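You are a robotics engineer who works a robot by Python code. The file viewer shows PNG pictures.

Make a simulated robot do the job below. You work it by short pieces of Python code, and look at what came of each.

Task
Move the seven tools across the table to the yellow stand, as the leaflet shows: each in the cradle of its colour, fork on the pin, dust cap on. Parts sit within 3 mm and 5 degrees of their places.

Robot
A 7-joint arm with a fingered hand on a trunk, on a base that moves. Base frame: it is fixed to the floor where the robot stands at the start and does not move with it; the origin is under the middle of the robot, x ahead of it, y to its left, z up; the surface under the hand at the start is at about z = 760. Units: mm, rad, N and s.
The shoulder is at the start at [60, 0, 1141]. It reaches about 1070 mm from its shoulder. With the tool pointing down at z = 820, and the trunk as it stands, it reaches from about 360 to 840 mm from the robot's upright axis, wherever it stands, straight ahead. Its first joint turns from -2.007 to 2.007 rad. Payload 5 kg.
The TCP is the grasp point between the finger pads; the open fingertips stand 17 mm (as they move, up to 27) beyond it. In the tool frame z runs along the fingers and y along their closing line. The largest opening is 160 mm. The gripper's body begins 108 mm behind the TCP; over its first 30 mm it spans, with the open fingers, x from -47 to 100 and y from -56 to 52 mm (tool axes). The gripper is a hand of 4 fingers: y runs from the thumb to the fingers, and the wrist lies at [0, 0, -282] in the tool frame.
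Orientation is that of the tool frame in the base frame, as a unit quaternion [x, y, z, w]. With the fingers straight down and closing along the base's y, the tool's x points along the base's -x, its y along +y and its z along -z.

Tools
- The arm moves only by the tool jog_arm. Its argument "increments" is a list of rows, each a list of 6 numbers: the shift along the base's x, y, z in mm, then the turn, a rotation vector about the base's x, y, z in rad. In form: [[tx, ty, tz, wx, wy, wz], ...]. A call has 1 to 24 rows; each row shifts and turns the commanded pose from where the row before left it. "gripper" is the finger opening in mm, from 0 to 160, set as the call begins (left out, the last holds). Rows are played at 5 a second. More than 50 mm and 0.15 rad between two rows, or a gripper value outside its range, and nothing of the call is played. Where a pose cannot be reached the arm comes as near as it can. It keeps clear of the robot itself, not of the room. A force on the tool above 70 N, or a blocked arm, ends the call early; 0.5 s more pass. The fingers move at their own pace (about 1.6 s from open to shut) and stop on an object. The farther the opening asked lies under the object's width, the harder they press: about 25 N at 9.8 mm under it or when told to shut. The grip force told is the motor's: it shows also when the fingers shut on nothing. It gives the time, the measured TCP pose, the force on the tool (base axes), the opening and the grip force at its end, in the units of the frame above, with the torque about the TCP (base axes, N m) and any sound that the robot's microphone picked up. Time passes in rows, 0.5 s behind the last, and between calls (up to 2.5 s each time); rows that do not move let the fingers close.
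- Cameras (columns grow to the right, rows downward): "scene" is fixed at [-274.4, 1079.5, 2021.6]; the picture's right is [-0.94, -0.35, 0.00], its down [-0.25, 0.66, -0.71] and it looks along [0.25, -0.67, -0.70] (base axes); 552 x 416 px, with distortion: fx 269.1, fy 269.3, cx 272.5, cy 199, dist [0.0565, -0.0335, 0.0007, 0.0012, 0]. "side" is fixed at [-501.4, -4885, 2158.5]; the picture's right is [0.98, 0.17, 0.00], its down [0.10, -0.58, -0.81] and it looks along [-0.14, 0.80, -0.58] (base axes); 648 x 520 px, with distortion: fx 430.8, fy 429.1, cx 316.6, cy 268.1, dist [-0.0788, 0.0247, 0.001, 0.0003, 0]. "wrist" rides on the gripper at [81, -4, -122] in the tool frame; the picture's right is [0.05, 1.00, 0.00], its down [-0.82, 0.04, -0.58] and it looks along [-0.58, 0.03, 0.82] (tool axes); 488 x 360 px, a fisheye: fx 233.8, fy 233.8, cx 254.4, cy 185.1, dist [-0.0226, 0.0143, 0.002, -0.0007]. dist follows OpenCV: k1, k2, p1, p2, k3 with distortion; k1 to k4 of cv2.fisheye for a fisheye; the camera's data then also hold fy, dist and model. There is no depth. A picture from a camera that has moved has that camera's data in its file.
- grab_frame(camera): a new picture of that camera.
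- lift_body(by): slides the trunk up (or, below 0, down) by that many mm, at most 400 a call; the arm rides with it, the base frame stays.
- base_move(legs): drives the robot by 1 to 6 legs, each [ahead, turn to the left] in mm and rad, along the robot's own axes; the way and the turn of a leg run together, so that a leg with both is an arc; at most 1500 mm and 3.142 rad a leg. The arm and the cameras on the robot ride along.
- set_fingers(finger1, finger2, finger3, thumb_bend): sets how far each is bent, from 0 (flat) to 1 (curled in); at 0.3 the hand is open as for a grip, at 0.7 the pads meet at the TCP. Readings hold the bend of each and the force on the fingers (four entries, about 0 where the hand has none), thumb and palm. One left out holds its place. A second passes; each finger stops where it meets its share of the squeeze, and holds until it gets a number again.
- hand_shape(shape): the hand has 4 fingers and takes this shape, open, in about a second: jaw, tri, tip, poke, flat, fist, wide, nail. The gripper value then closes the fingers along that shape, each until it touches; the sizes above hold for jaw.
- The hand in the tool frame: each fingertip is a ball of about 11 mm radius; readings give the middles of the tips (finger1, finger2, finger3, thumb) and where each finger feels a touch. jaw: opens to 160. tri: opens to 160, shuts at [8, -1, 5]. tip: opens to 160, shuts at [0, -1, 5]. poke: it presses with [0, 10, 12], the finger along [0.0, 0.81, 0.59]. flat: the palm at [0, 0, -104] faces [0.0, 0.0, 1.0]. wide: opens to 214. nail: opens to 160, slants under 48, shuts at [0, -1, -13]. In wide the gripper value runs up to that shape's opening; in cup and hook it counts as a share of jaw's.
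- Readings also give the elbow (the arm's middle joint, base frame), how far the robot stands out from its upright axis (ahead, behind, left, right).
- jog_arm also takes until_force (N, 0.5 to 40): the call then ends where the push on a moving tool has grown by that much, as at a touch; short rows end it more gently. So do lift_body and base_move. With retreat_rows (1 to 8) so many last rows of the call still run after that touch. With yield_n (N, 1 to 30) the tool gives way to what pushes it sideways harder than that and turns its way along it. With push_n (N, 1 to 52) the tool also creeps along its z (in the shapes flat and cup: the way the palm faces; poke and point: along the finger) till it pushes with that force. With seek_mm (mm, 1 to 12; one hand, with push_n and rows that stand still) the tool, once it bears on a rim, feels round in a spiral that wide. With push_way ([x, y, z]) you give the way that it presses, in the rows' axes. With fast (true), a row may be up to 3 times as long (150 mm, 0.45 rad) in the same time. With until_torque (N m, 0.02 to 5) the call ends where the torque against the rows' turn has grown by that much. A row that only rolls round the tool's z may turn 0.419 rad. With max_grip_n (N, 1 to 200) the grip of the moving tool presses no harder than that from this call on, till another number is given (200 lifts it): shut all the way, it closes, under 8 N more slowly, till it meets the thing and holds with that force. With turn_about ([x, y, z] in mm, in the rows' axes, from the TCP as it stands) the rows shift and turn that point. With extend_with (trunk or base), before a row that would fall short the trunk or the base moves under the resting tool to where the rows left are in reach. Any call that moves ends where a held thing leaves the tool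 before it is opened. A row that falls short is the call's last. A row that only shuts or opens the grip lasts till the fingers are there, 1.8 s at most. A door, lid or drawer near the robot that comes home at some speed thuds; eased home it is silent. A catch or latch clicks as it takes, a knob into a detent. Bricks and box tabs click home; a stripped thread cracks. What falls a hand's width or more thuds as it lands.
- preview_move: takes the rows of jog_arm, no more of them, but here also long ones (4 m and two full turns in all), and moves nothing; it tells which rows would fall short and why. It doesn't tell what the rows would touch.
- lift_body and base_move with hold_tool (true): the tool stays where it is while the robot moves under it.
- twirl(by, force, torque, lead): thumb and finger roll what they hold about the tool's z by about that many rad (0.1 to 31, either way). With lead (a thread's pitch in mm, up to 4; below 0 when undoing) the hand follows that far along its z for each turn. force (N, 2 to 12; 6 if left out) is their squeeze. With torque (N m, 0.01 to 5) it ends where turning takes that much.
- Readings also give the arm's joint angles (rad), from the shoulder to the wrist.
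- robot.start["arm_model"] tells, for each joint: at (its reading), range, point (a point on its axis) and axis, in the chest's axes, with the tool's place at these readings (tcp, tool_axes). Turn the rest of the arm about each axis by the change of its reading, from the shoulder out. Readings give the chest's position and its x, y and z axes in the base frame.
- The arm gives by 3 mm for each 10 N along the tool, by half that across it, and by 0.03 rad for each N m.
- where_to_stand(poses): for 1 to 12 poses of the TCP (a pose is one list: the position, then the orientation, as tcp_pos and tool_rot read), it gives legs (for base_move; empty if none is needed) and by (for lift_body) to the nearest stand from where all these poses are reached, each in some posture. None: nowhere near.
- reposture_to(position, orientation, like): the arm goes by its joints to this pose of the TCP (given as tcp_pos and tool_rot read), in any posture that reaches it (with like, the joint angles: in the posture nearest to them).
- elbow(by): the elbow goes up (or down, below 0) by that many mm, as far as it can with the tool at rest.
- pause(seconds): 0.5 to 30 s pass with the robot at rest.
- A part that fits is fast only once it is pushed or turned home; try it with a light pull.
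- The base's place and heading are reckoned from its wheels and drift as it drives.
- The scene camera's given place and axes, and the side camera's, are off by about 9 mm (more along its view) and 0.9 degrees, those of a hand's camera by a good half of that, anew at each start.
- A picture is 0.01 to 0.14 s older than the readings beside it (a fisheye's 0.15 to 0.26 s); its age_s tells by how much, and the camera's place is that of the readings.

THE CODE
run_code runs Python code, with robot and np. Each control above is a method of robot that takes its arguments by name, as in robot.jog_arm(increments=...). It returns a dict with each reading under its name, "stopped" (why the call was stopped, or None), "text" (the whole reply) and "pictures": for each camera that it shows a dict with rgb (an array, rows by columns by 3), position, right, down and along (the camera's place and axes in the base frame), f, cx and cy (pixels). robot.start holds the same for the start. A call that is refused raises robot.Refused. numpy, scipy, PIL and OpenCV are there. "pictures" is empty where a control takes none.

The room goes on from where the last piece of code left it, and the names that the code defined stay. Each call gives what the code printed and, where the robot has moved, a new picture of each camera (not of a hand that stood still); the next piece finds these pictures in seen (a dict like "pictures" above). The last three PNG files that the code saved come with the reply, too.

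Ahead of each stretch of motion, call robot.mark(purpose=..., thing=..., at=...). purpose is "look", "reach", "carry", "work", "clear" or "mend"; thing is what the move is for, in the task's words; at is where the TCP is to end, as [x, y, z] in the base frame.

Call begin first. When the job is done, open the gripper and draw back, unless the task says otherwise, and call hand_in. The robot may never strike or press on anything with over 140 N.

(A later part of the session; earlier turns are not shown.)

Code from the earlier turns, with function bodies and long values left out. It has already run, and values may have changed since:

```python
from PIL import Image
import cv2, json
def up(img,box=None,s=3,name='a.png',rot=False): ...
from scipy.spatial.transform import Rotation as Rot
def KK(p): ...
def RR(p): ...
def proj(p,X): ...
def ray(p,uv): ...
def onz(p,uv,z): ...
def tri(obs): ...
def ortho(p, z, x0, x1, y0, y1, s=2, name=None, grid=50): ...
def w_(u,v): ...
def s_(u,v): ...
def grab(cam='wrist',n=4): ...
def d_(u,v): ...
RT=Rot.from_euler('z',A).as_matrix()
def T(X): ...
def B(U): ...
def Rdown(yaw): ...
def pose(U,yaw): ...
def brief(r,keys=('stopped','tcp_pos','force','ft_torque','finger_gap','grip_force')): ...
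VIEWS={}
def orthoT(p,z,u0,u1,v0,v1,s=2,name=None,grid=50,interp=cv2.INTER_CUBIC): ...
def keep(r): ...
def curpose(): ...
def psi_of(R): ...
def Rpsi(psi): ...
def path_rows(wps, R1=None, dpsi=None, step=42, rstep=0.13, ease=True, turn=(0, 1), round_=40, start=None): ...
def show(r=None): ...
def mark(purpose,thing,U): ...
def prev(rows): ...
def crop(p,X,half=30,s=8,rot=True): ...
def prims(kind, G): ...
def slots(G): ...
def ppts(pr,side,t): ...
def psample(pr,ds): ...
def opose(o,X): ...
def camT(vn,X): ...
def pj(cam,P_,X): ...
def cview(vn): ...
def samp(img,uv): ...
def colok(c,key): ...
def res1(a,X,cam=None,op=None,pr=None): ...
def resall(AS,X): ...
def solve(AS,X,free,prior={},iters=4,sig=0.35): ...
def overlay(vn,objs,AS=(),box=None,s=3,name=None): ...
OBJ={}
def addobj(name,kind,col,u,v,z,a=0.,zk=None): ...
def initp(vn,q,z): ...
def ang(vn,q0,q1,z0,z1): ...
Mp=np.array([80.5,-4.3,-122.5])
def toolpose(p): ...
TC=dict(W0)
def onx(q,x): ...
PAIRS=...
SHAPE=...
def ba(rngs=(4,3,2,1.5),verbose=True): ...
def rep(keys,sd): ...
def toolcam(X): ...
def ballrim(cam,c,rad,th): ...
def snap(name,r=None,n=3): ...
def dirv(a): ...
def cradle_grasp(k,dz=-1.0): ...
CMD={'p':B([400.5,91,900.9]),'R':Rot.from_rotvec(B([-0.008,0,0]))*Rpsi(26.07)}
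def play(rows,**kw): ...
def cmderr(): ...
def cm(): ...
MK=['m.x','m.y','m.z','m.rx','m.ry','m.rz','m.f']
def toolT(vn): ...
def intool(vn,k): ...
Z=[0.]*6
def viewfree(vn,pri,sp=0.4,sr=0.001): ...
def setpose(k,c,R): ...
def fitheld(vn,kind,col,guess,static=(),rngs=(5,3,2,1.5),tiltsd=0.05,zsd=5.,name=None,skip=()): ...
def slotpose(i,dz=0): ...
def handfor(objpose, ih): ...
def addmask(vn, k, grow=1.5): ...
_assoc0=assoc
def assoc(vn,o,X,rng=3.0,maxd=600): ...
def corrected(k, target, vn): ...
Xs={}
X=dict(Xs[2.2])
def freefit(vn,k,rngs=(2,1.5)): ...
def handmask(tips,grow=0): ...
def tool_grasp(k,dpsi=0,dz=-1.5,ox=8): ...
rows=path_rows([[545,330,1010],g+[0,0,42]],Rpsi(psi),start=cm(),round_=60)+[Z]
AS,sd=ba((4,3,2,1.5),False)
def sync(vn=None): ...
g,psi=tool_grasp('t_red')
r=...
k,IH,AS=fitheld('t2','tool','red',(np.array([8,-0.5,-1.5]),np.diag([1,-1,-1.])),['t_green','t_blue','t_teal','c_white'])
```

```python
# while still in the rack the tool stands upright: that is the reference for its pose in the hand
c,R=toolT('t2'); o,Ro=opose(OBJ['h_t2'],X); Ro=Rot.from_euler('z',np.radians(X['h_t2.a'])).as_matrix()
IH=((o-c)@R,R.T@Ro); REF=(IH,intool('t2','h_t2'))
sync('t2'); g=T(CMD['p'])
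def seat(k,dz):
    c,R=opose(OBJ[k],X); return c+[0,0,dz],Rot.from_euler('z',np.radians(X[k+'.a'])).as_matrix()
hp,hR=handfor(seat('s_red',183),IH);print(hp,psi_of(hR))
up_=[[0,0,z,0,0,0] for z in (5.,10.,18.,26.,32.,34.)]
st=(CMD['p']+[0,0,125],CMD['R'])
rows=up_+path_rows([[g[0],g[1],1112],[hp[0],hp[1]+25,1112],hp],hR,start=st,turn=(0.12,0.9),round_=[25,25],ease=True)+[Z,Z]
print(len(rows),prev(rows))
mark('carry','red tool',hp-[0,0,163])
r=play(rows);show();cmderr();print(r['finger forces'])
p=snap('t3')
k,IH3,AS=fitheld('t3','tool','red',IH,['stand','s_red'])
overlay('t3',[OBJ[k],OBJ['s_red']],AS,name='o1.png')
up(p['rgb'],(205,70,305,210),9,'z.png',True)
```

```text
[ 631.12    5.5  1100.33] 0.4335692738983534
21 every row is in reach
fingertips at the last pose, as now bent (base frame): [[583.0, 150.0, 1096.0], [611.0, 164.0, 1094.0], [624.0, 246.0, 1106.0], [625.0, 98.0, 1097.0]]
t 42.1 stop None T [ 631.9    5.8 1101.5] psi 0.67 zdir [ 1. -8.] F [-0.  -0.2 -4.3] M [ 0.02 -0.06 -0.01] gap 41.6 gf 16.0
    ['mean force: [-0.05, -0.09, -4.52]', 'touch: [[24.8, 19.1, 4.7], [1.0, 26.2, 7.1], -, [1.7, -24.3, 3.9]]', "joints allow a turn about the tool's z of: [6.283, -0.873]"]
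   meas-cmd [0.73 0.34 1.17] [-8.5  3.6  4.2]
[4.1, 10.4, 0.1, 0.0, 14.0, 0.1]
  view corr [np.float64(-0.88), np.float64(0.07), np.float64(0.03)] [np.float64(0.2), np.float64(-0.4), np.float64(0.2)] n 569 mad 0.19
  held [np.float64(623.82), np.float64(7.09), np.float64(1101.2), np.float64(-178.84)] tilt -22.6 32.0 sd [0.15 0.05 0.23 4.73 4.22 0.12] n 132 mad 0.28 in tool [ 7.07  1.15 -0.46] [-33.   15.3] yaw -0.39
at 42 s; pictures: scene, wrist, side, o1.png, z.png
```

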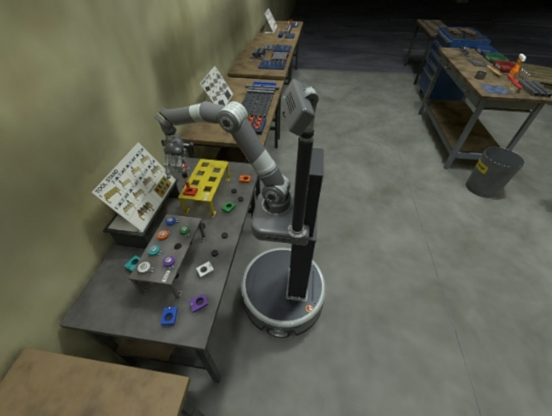

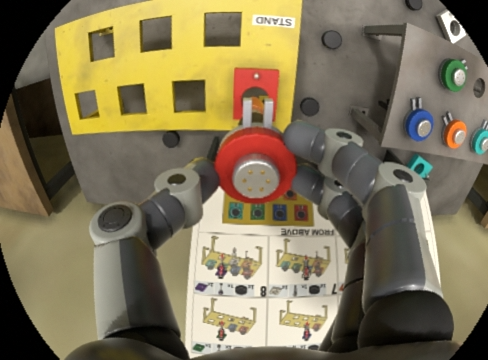

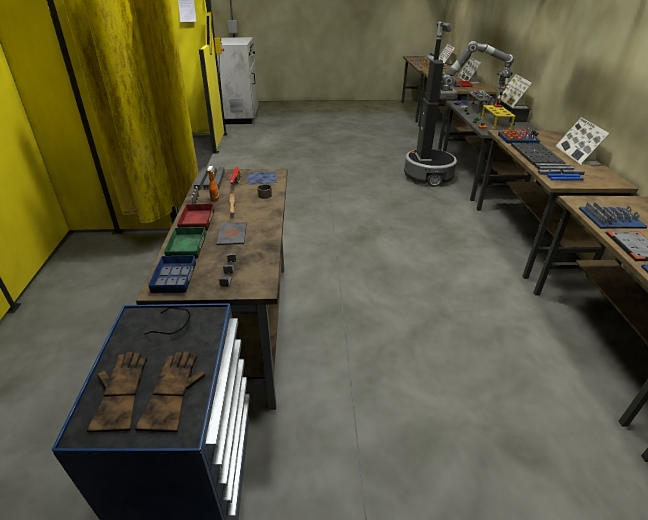

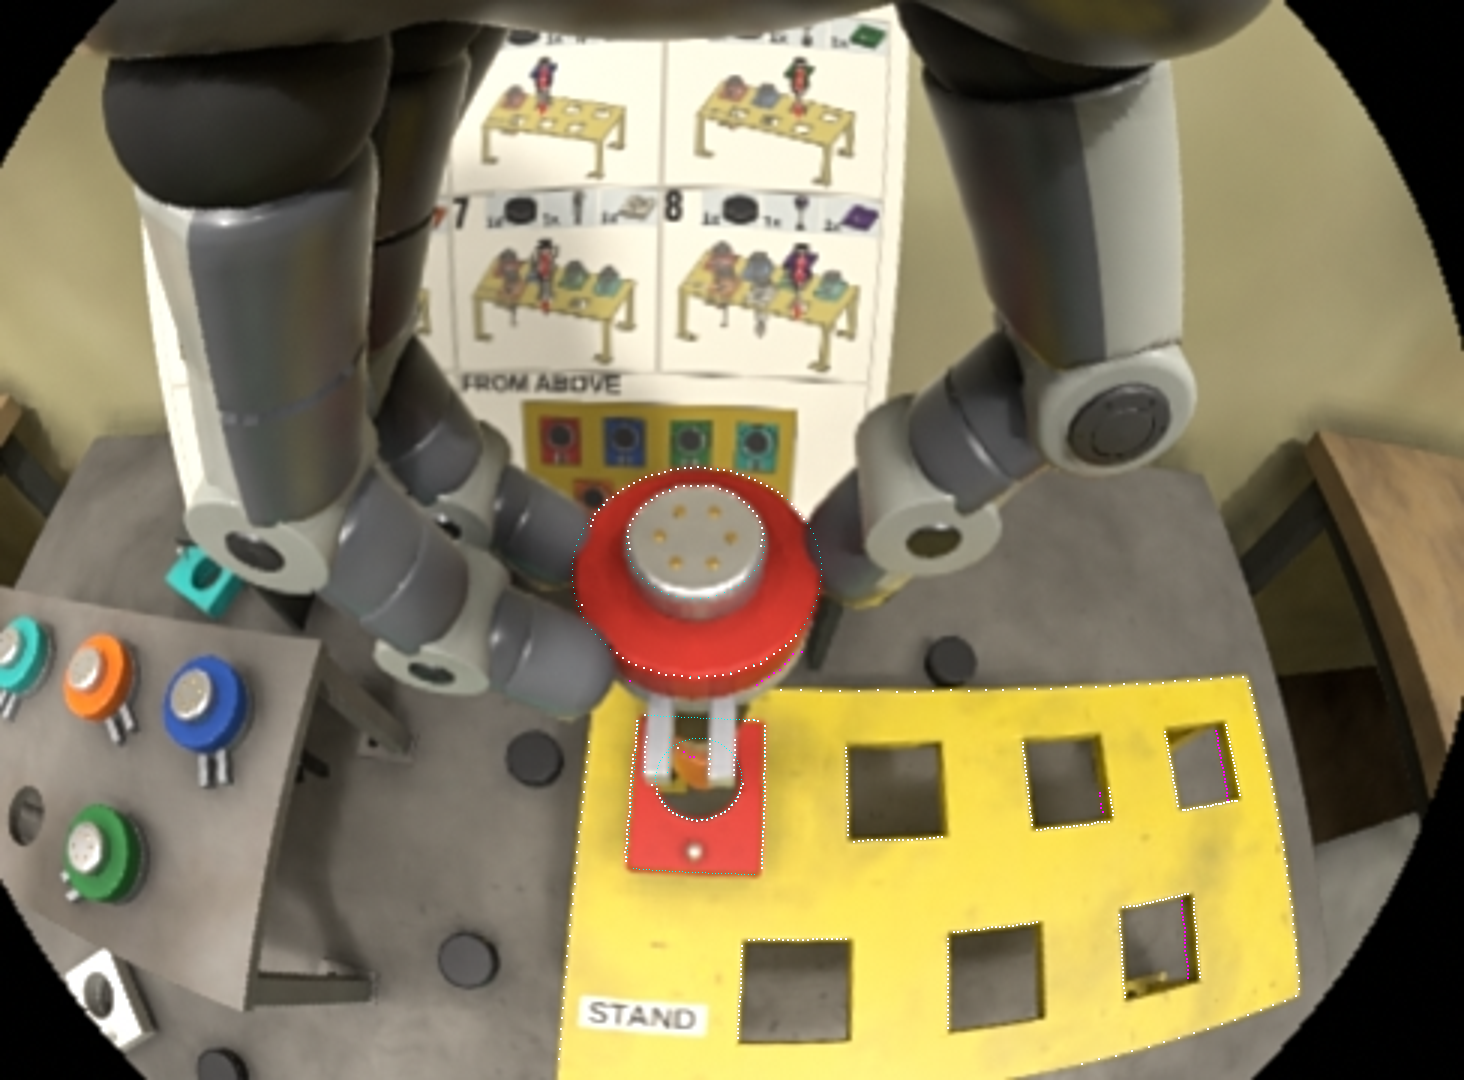

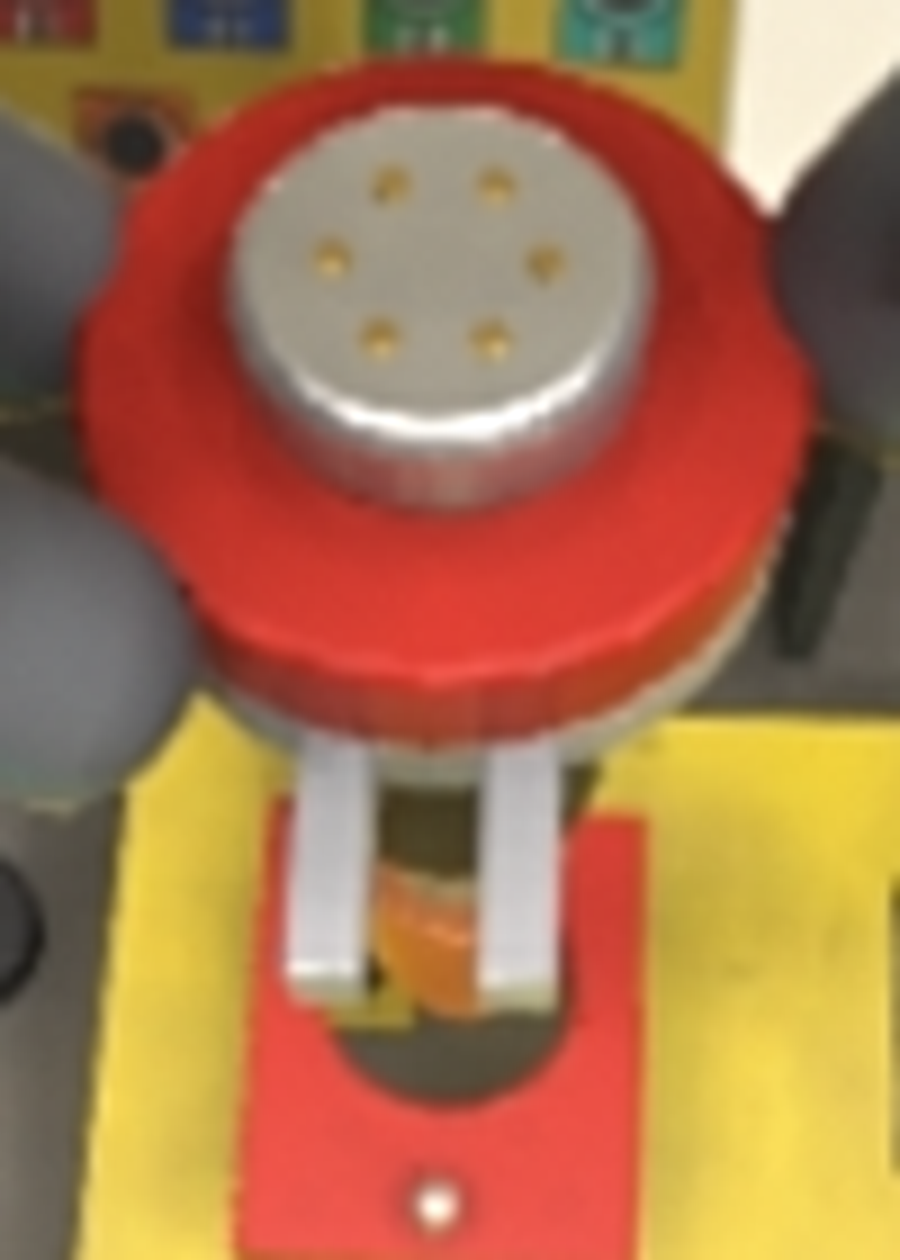

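```python
S1=grab('scene',8); D1=grab('side',8)
a=crop(S1,[624,6,1020],32,12,False); b=crop(D1,[624,90,1020],32,12,False)
Image.fromarray(np.hstack([a,b])).save('s.png')
up(VIEWS['t3']['rgb'],(190,225,335,350),10,'z.png',True)
q=cview('t3')
print('rack hole',T(onz(q,w_(27,787),917.5)),T(onz(q,w_(27,846),917.5)))
print('cap7',T(onz(q,w_(950,656),X['zp'])),'teal',T(onz(q,w_(207,575),X['zc'])))
u=T(onz(q,w_(950,656),X['zp'])); addobj('p6','cap','black',u[0],u[1],775,0,'zp')
```

```text
rack hole [540.31 409.52 917.5 ] [506.09 392.96 917.5 ]
cap7 [ 753.84 -169.5   775.65] teal [770.35 443.01 786.27]
at 42 s; pictures: s.png, z.png
```

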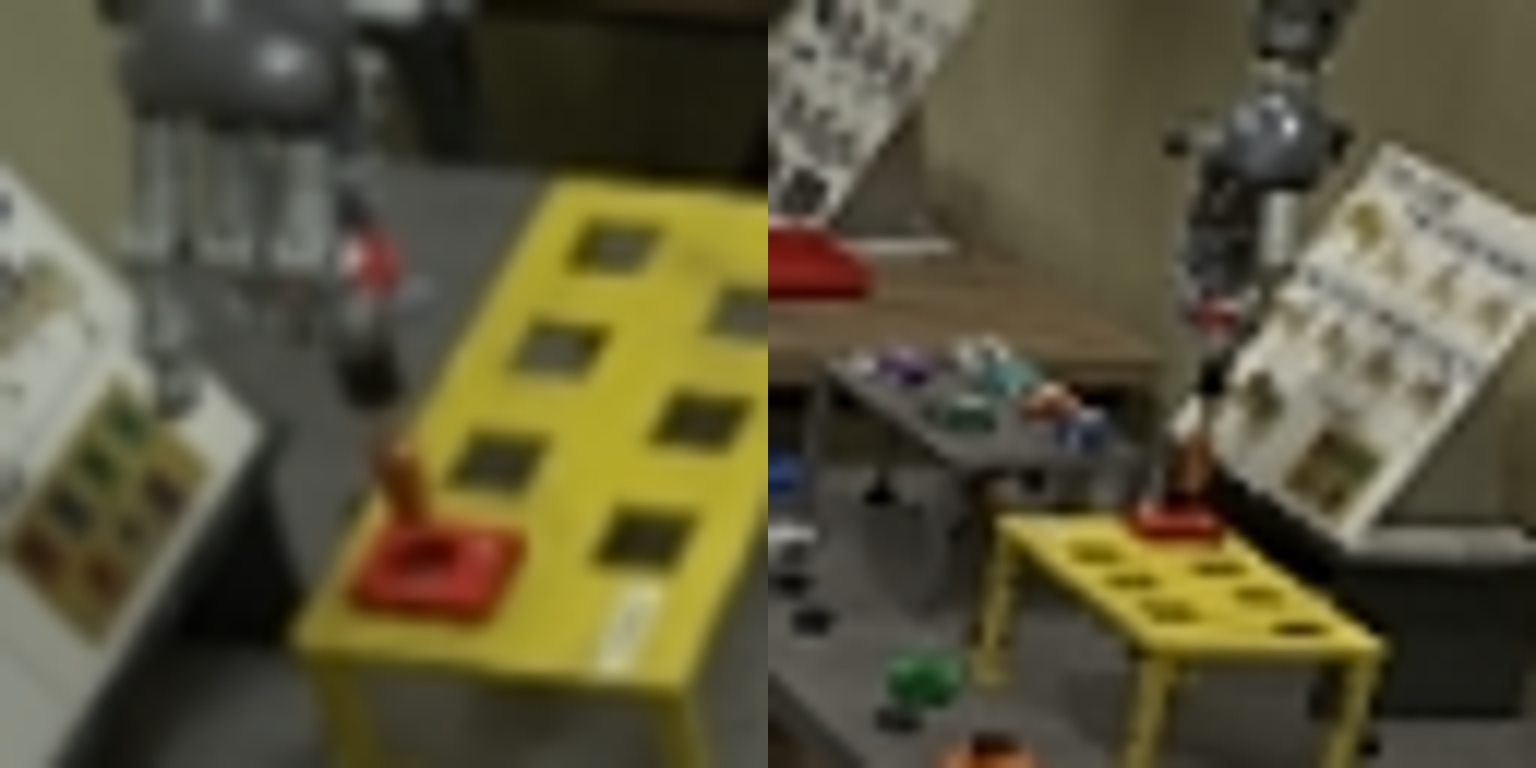

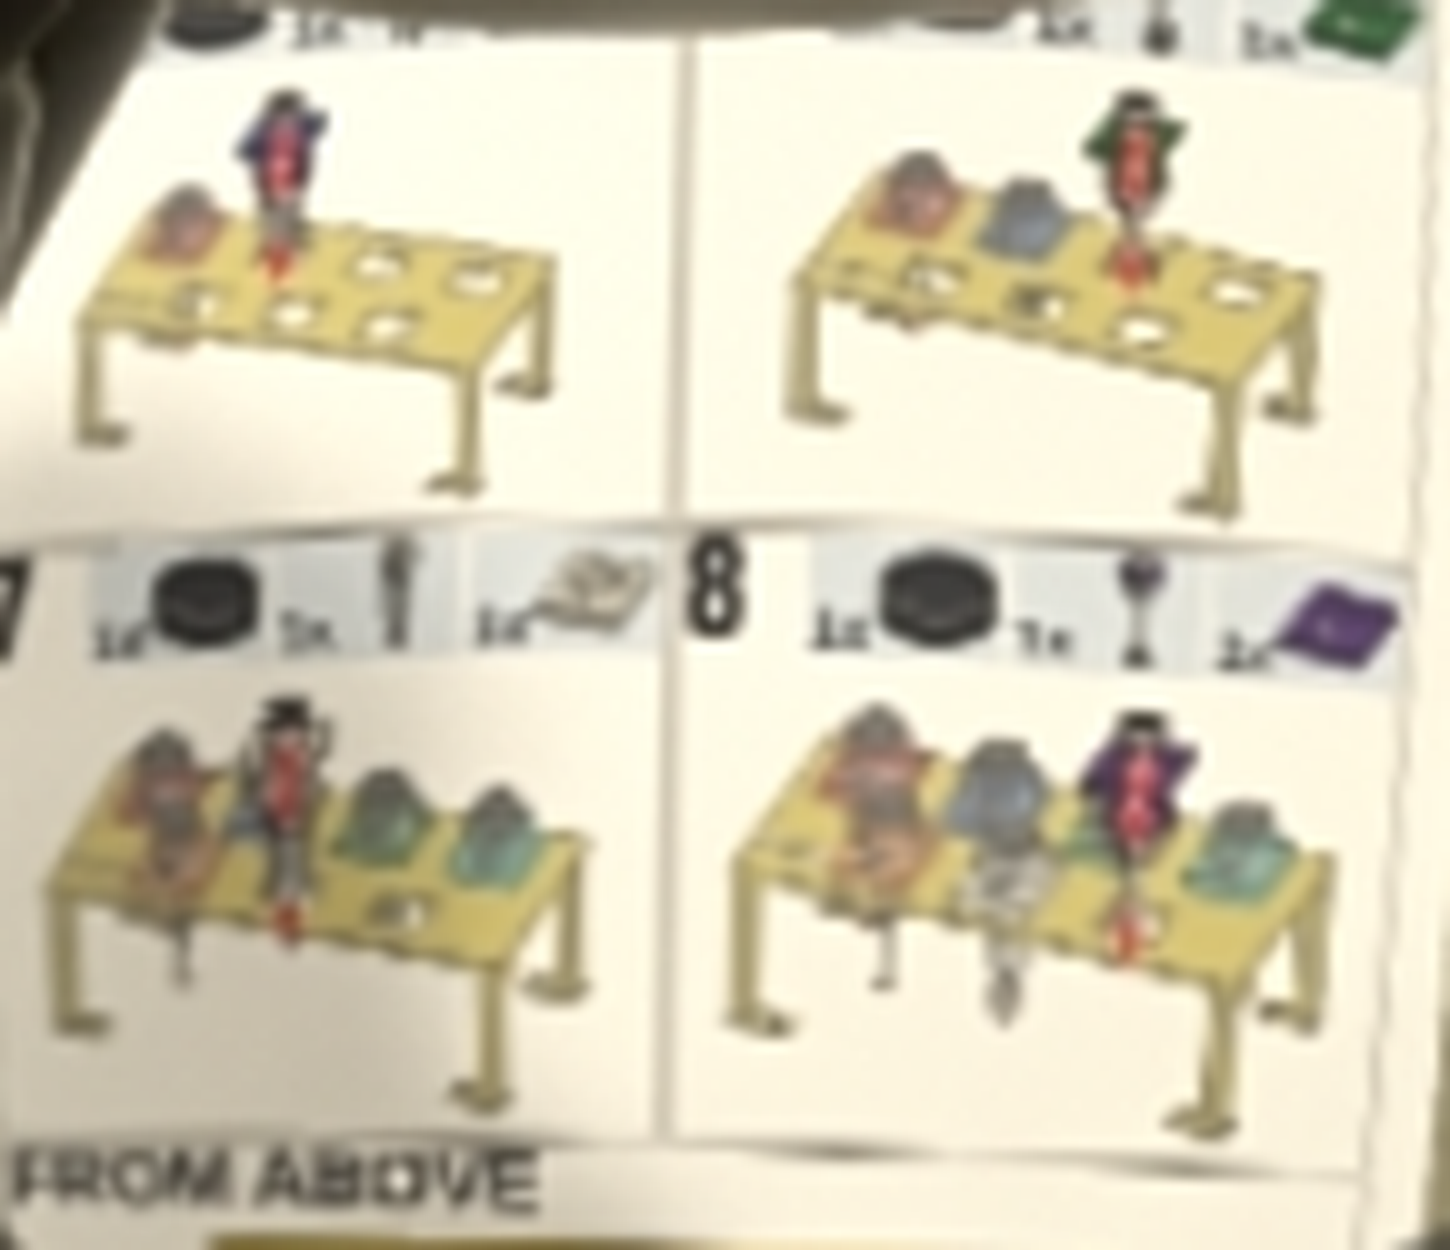

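```python
def debias(k,vn,REF):
    # take off the error that the same fit showed while the tool stood upright in the rack
    ih=intool(vn,k); tru,fit=REF
    dR=tru[1]@fit[1].T; c,R=toolT(vn)
    setpose(k,c+R@ih[0],R@dR@ih[1]); print('  debiased',[round(float(X[k+'.'+s]),2) for s in 'uvza'],round(X[k+'.rx']*1000,1),round(X[k+'.ry']*1000,1))
debias('h_t3','t3',REF)
print(seat('s_red',20)[0],X['s_red.a'])
sync('t3')
tp,tR=corrected('h_t3',seat('s_red',20+62),'t3');print(tp)
mark('carry','red tool',tp-[0,0,62])
rows=path_rows([tp+[0,0,70],tp],tR,start=cm(),turn=(0,0.3),step=20,round_=10)+[Z,Z]
r=play(rows);show();cmderr();print(r['finger forces'])
p=snap('t4')
k,IH3,AS=fitheld('t4','tool','red',IH3,['stand','s_red'])
debias('h_t4','t4',REF)
overlay('t4',[OBJ[k],OBJ['s_red']],AS,name='o1.png')
up(p['rgb'],(205,70,305,210),9,'z.png',True)
```

```text
debiased [623.82, 7.09, 1101.2, -178.85] -29.0 27.8
[624.33   6.01 937.38] 180.73780015864986
[631.42   4.91 999.11]
t 44.2 stop None T [632.4   3.8 997.5] psi 0.07 zdir [28. 23.] F [ 0.1 -0.5 -3.4] M [-0.01 -0.04  0.  ] gap 41.6 gf 15.6
    ['mean force: [0.29, 0.3, -3.86]', 'touch: [[25.4, 18.8, 5.2], [0.4, 26.2, 7.6], -, [1.9, -24.0, 4.0]]', "joints allow a turn about the tool's z of: [6.283, -0.873]"]
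   meas-cmd [ 0.93 -1.1  -1.61] [ 1.4  0.4 -4.4]
[4.1, 10.3, 0.1, 0.0, 14.3, 0.1]
  view corr [np.float64(-0.72), np.float64(0.69), np.float64(1.44)] [np.float64(-0.9), np.float64(-0.9), np.float64(0.4)] n 952 mad 0.19
  held [np.float64(623.69), np.float64(5.96), np.float64(997.84), np.float64(-179.28)] tilt 11.5 9.3 sd [0.16 0.05 0.23 4.88 4.31 0.12] n 138 mad 0.28 in tool [6.93 1.11 0.04] [-38.2  10.9] yaw -0.45
  debiased [623.69, 5.96, 997.84, -179.29] 5.0 5.1
at 44 s; pictures: scene, wrist, side, o1.png, z.png
```

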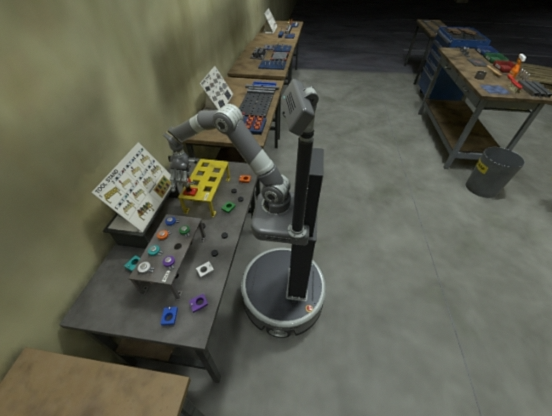

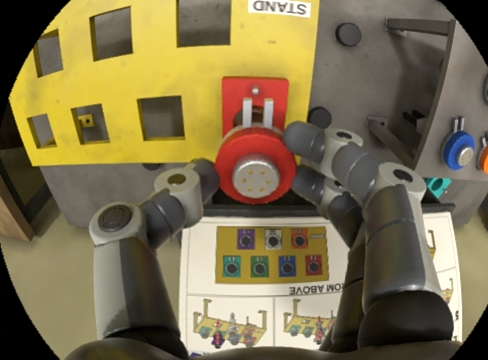

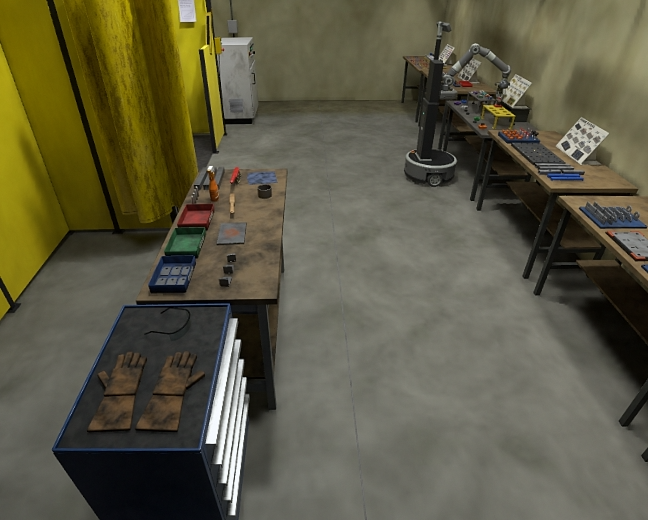

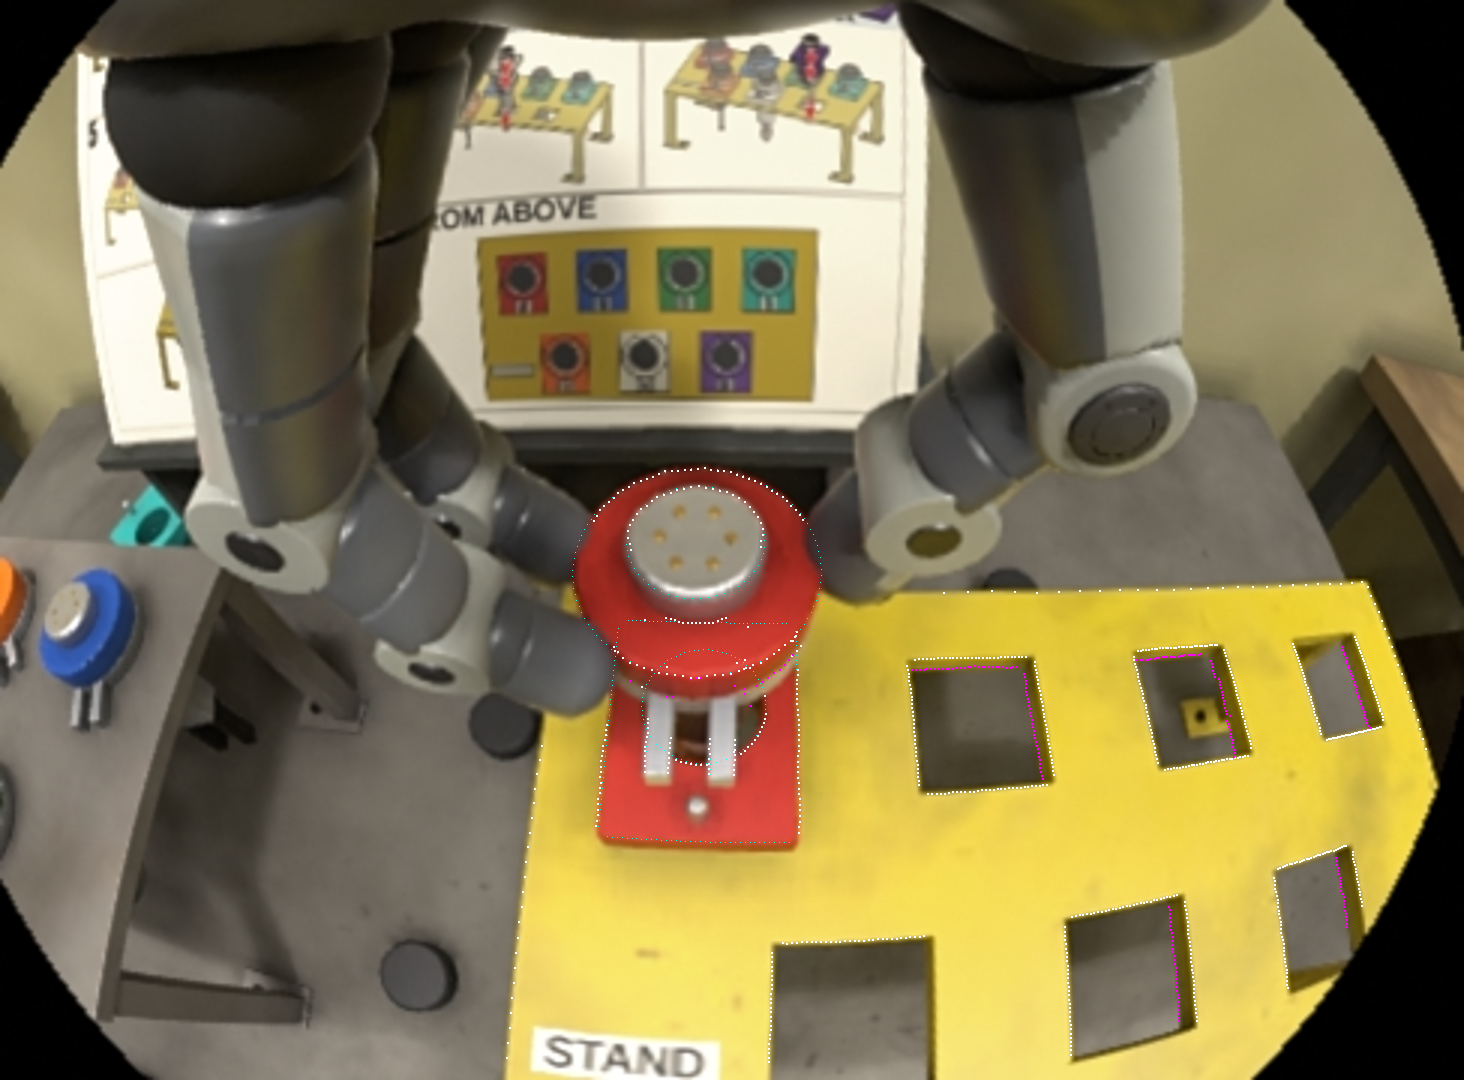

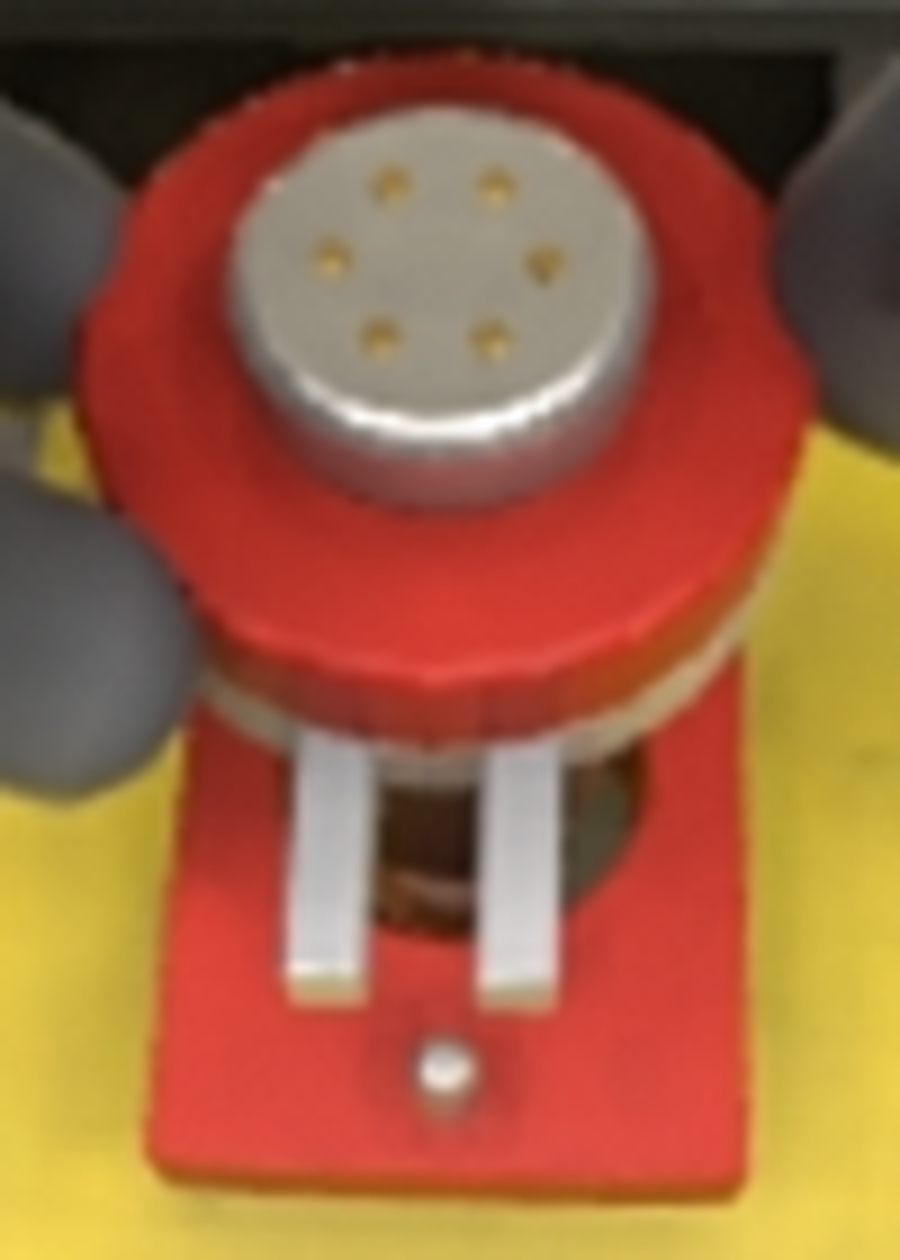

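```python
sync('t4')
tp,tR=corrected('h_t4',seat('s_red',20),'t4');print(tp)
rows=path_rows([tp+[0,0,50]],tR,start=cm(),step=5,ease=False)+[[0,0,-5.,0,0,0]]*9+[[0,0,-2.5,0,0,0]]*3
r=play(rows,until_force=5);show();print(r['finger forces'],r.get('touch'))
p=snap('t5')
k,IH3,AS=fitheld('t5','tool','red',IH3,['stand'])
debias('h_t5','t5',REF)
up(p['rgb'],(205,90,305,210),9,'z.png',True)
```

```text
[631.26   4.93 937.64]
t 47.6 stop None T [632.3   5.2 937.7] psi 0.07 zdir [36. 22.] F [ 1.4 -1.8  1.1] M [-0.06  0.02  0.01] gap 41.3 gf 15.3
    ['touch: [[25.7, 19.2, 4.8], [0.7, 25.9, 7.4], -, [2.1, -24.5, 4.2]]', "joints allow a turn about the tool's z of: [6.283, -1.396]"]
[4.3, 10.5, 0.1, 0.0, 15.5, 0.0] [[25.7, 19.2, 4.8], [0.7, 25.9, 7.4], None, [2.1, -24.5, 4.2]]
  view corr [np.float64(-1.48), np.float64(-1.05), np.float64(0.62)] [np.float64(-0.1), np.float64(-0.2), np.float64(0.7)] n 719 mad 0.19
  held [np.float64(624.4), np.float64(6.07), np.float64(937.4), np.float64(-179.31)] tilt 7.3 10.5 sd [0.17 0.05 0.23 5.05 4.28 0.13] n 132 mad 0.30 in tool [6.84 1.13 0.12] [-46.5  16.6] yaw -0.39
  debiased [624.4, 6.07, 937.4, -179.33] 0.8 6.3
at 48 s; pictures: scene, wrist, side, z.png
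```

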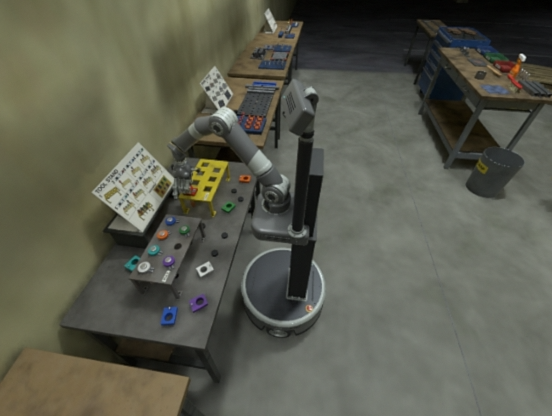

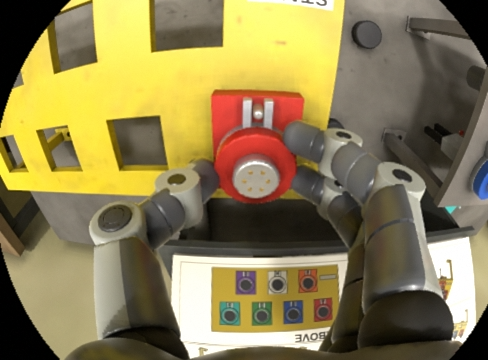

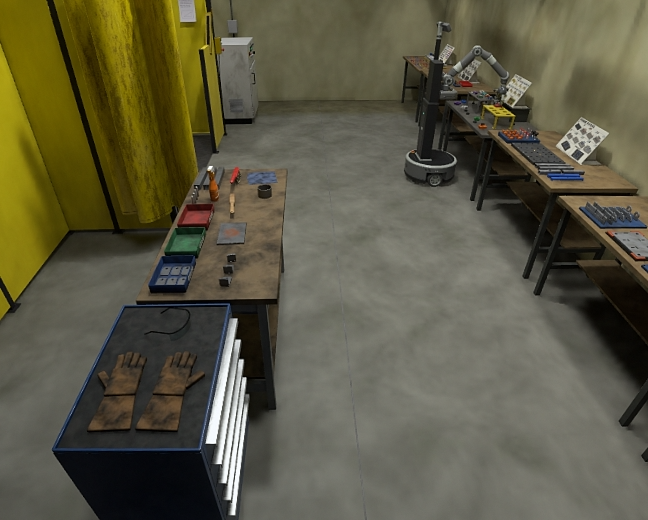

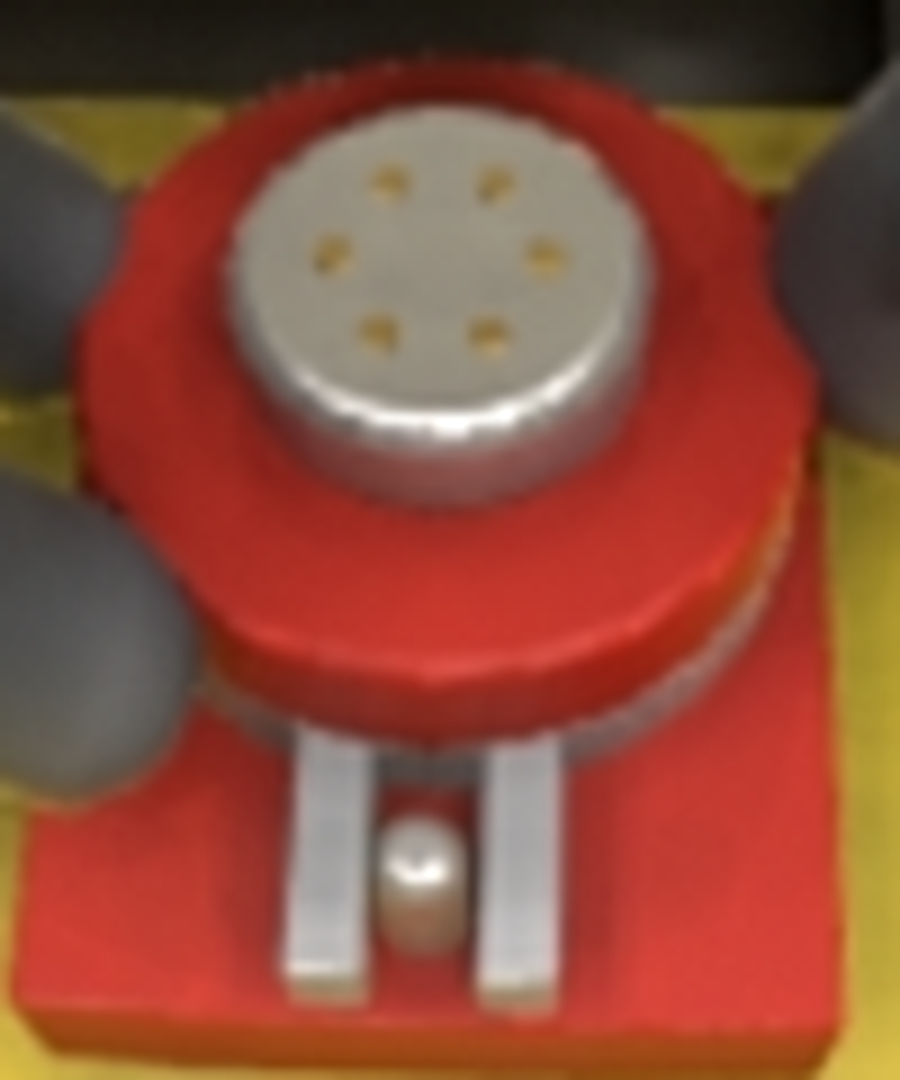

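```python
sync()
mark('clear','red tool',[560,60,1000])
r=play([Z],gripper=70);show()
r=play(path_rows([[631,5,985],[560,60,1005]],Rpsi(10),start=cm(),turn=(0.3,1)));show();cmderr()
mark('reach','dust cap',[369,190,778])
r=keep(robot.hand_shape(shape='nail'));print(r['text'])
p=snap('t6')
o=addobj('st_red','tool','red',624.4,6,937.4,180.7); o['tilt']=True; X['st_red.rx']=X['st_red.ry']=0.
PAIRS['t6']=['st_red','stand','p2','p3','c_green','p1']
PAIRS['t3']=['stand','p2','p3','p6','t_blue','t_green','t_orange']; addmask('t3','h_t3')
PAIRS['t2']=['t_green','t_blue','t_teal','c_white','c_purple']
AS,sd=ba((3,2,1.5),False); rep(MK+SHAPE,sd); rep([k for k in sd if k.startswith(('t6','st_red','stand','p'))],sd)
overlay('t6',[OBJ[k] for k in PAIRS['t6']],AS,name='o1.png')
```

```text
t 50.1 stop None T [632.4   5.2 937.7] psi 0.07 zdir [37. 24.] F [-0.2 -0.3  0. ] M [-0.03  0.01 -0.02] gap 69.0 gf 0.0
    ['mean force: [-0.14, 0.04, -0.12]', "joints allow a turn about the tool's z of: [6.283, -1.396]"]
t 51.6 stop None T [ 561.6   60.5 1003.3] psi 10.40 zdir [-0. -6.] F [-0.  -0.5 -0.3] M [-0.   -0.01 -0.02] gap 69.1 gf 0.1
    ["joints allow a turn about the tool's z of: [6.283, -0.873]"]
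   meas-cmd [ 1.65  0.54 -1.7 ] [-6.   0.1  7. ]
t: 52.5
tcp_pos: [538.6, 171.2, 1003.2]
tool_rot: [-0.188, 0.982, -0.002, -0.001]
force: [0.2, 0.1, 0.7]
ft_torque: [0.03, 0.03, 0.01]
finger_gap: 160.0
grip_force: 0.0
shape: nail
bend: [0.06, 0.3, 0.01, 0.31]
finger forces: [0.1, 0.0, 0.1, 0.0, 0.1, 0.0]
fingertips: [[29.8, 120.1, -11.4], [0.3, 90.4, 6.9], [-29.7, 125.5, -15.4], [0.1, -89.3, 5.9]]
joint angles: [0.159, 0.328, -0.058, 1.904, -0.269, 1.065, -2.234]
elbow: [201.4, 171.1, 1493.9]
trunk travel left (down, up): [-750.0, 240.0]
robot x, y, heading: [-14.6, 152.5, 0.225]
stands out: [609.0, 302.0, 345.0, 345.0]
chest position: [-17.0, 149.2, 1140.4]
chest axes: [[0.9744, 0.2247, -0.0001], [-0.2247, 0.9744, 0.0], [0.0001, 0.0, 1.0]]
m.x=1.06(0.35)  m.y=-0.84(1.00)  m.z=-1.52(1.31)  m.rx=0.0061(0.0007)  m.ry=0.0010(0.0011)  m.rz=0.0043(0.0009)  m.f=-0.0009(0.0004)  cW=57.52(0.08)  cF=42.79(0.06)  cT=15.68(0.08)  cH=25.50(0.10)  cR=18.93(0.03)  sW=49.05(0.07)  sT=10.00(0.08)  sP=93.87(0.10)  sQ=95.66(0.11)  s0=-147.20(0.17)  s1=51.53(0.09)  s2=-335.45(0.42)  s3=53.48(0.08)  tR=25.71(0.04)  tT=11.19(0.10)  kR=13.34(0.06)  kH=8.64(0.08)  fI=4.01(0.06)  fO=8.71(0.06)  fZ=-12.00(0.13)  pR=18.61(0.04)  pH=13.50(0.10)  zc=787.02(1.52)  zt=937.58(1.51)  zp=775.91(1.52)
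pR=18.61(0.04)  pH=13.50(0.10)  t6.x=-0.19(0.20)  t6.y=0.81(0.18)  t6.z=0.16(0.17)  t6.rx=-0.0016(0.0005)  t6.ry=-0.0023(0.0006)  t6.rz=-0.0010(0.0004)  p0.u=386.07(0.59)  p0.v=317.75(0.48)  p1.u=367.75(0.56)  p1.v=191.58(0.40)  p2.u=520.96(0.62)  p2.v=144.01(0.44)  p3.u=664.65(0.71)  p3.v=117.91(0.53)  p4.u=414.13(0.70)  p4.v=-187.76(0.51)  p5.u=349.96(0.64)  p5.v=-116.73(0.46)  p6.u=751.70(0.89)  p6.v=-171.94(0.68)  st_red.u=624.45(0.85)  st_red.v=6.06(0.50)  st_red.a=180.28(0.23)  st_red.z=938.01(1.63)  st_red.rx=0.0030(0.0074)  st_red.ry=0.0255(0.0074)  stand.u=624.09(0.70)  stand.v=5.47(0.47)  stand.a=0.62(0.06)  stand.z=901.97(1.52)
at 52 s; pictures: scene, wrist, side, o1.png
```

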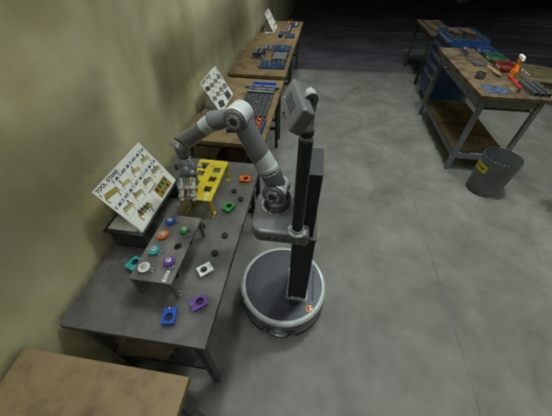

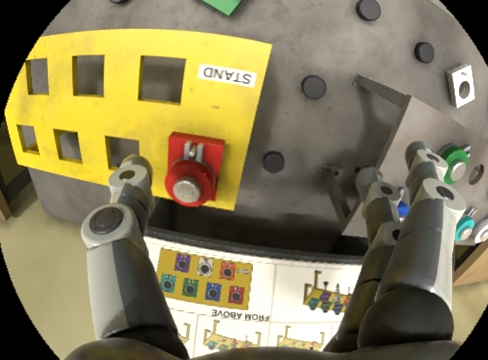

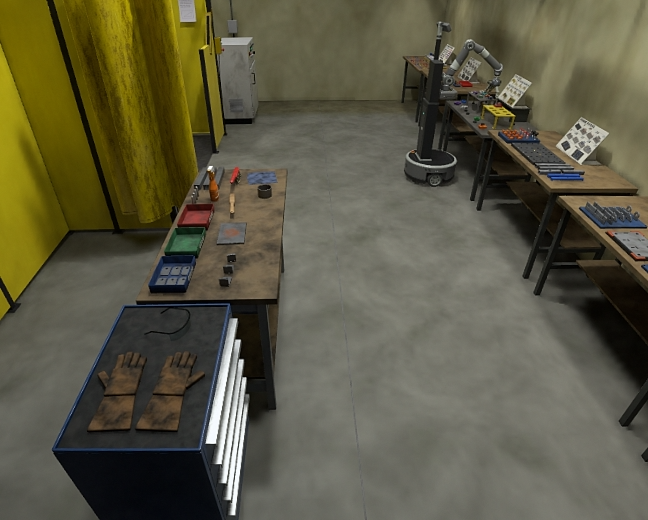

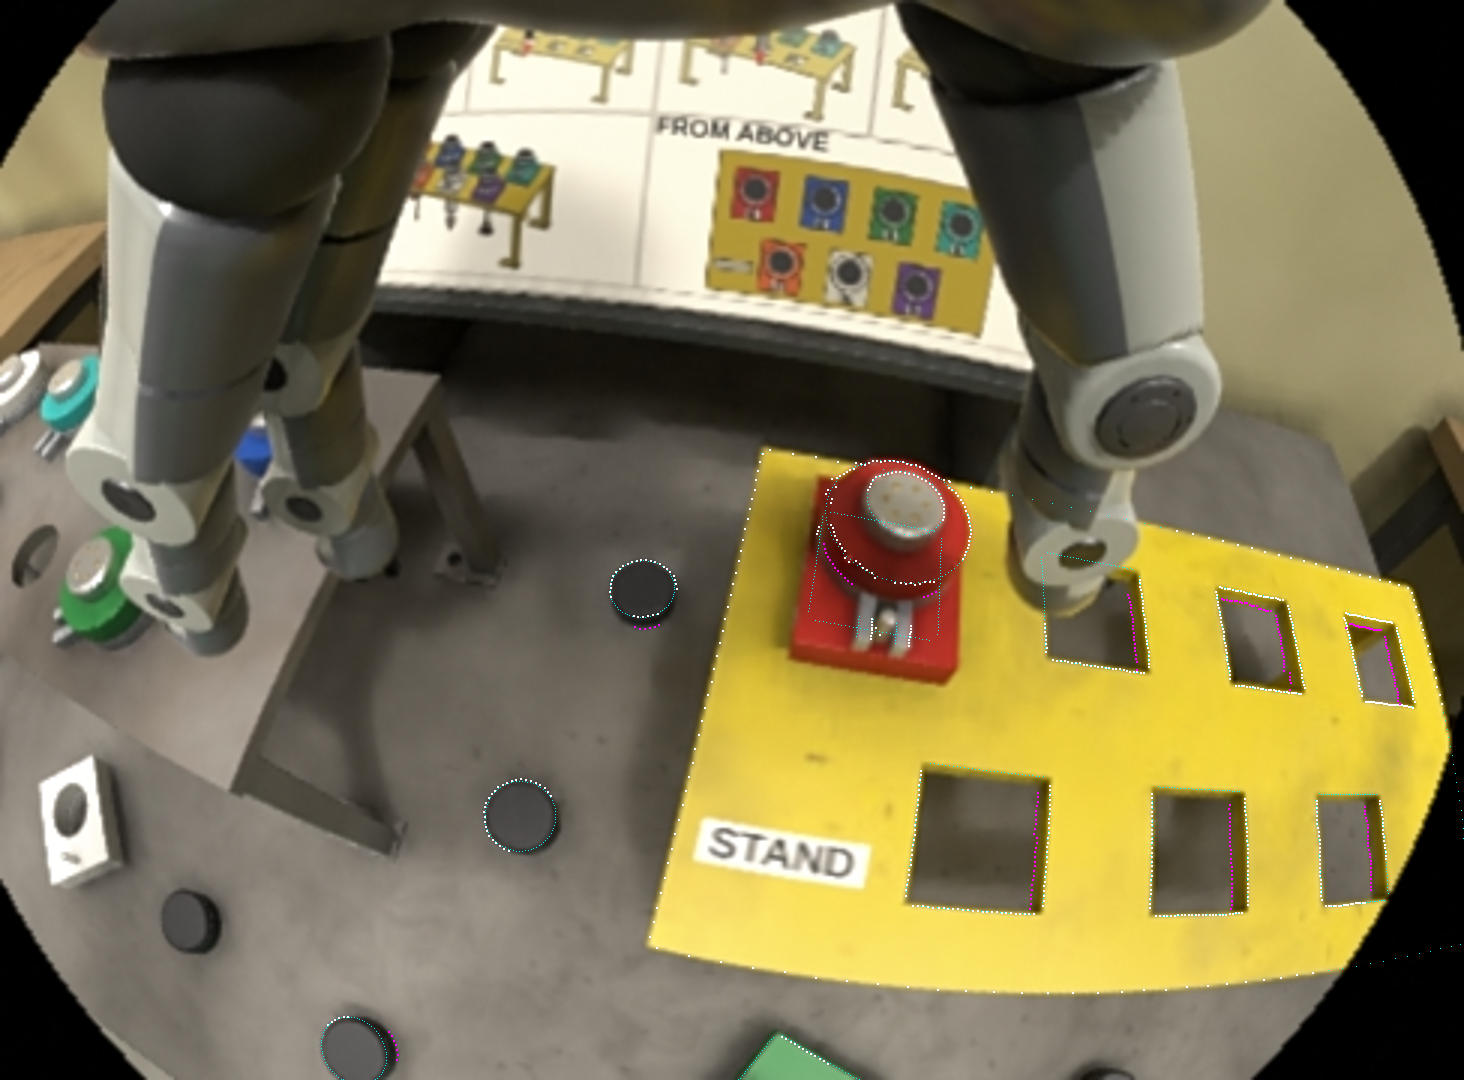

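```python
def tr(*obs):
    Xx,e=tri([(cview(v),w_(*q)) for v,q in obs]); return T(Xx),np.round(np.abs(e).max(),1)
print('box FL top',tr(('a1',(634,248)),('b2',(871,424)),('t4',(100,461)),('r2',(62,348))))
print('box FR top',tr(('r1',(991,314)),('r2',(997,281)),('a2',(1287,208)),('b2',(1304,466))))
print('box BL top',T(onz(cview('b2'),w_(846,263),900)))
print('leaflet LL',tr(('a1',(660,238)),('b2',(896,414)),('t4',(115,444)),('r2',(80,323))))
print('leaflet LR',tr(('r1',(946,283)),('r2',(948,249)),('b2',(1297,457)),('a2',(1265,183))))
print('leaflet UR',tr(('b2',(1345,148)),('t3',(910,0))) )
print('rack BR',tr(('a1',(849,324)),('a2',(752,46)),('t6',(441,374)),('t3',(321,641))))
print('rack FR',tr(('a1',(790,625)),('a2',(503,203)),('t6',(232,789)),('t3',(246,1007))))
print('rack BL',T(onz(cview('b2'),w_(539,465),917.5)),'FL',T(onz(cview('b2'),w_(477,743),917.5)))
print('box base R',T(onz(cview('r2'),w_(912,400),762)),T(onz(cview('a6'),w_(1230,228),762)),'base L',T(onz(cview('b2'),w_(858,480),762)))
print('wall',T(onz(cview('b2'),w_(600,358),762)))
print('leg FR stand',tr(('a4',(1138,520)),('a2',(900,622))))
q=cview('t3');print('teal cr',T(onz(q,w_(207,575),X['zc'])),T(onz(cview('t4'),w_(157,525),X['zc'])),T(onz(cview('t4'),w_(129,503),X['zc']+12)),T(onz(cview('b2'),w_(719,455),X['zc']+12)))
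up(VIEWS['t3']['rgb'],(385,135,455,185),16,'z.png',True)
```

```text
box FL top (array([732.58, 362.21, 909.7 ]), np.float64(0.3))
box FR top (array([740.97, -94.46, 909.38]), np.float64(2.0))
box BL top [964.18 363.22 900.  ]
leaflet LL (array([738.94, 344.1 , 917.04]), np.float64(0.8))
leaflet LR (array([743.45, -75.38, 918.33]), np.float64(1.5))
leaflet UR (array([ 896.48,  -75.11, 1167.61]), np.float64(5.5))
rack BR (array([673.71, 209.46, 917.8 ]), np.float64(1.0))
rack FR (array([476.49, 208.55, 915.14]), np.float64(0.8))
rack BL [669.34 597.87 917.5 ] FL [470.34 595.28 917.5 ]
box base R [825.44 -98.69 762.  ] [752.25 -73.69 762.  ] base L [798.83 342.3  762.  ]
wall [954.24 620.51 762.  ]
leg FR stand (array([470.15,  42.33, 786.52]), np.float64(2.1))
teal cr [770.5  441.97 787.02] [773.87 438.28 787.02] [785.52 473.13 799.02] [787.59 477.64 799.02]
at 52 s; pictures: z.png
```

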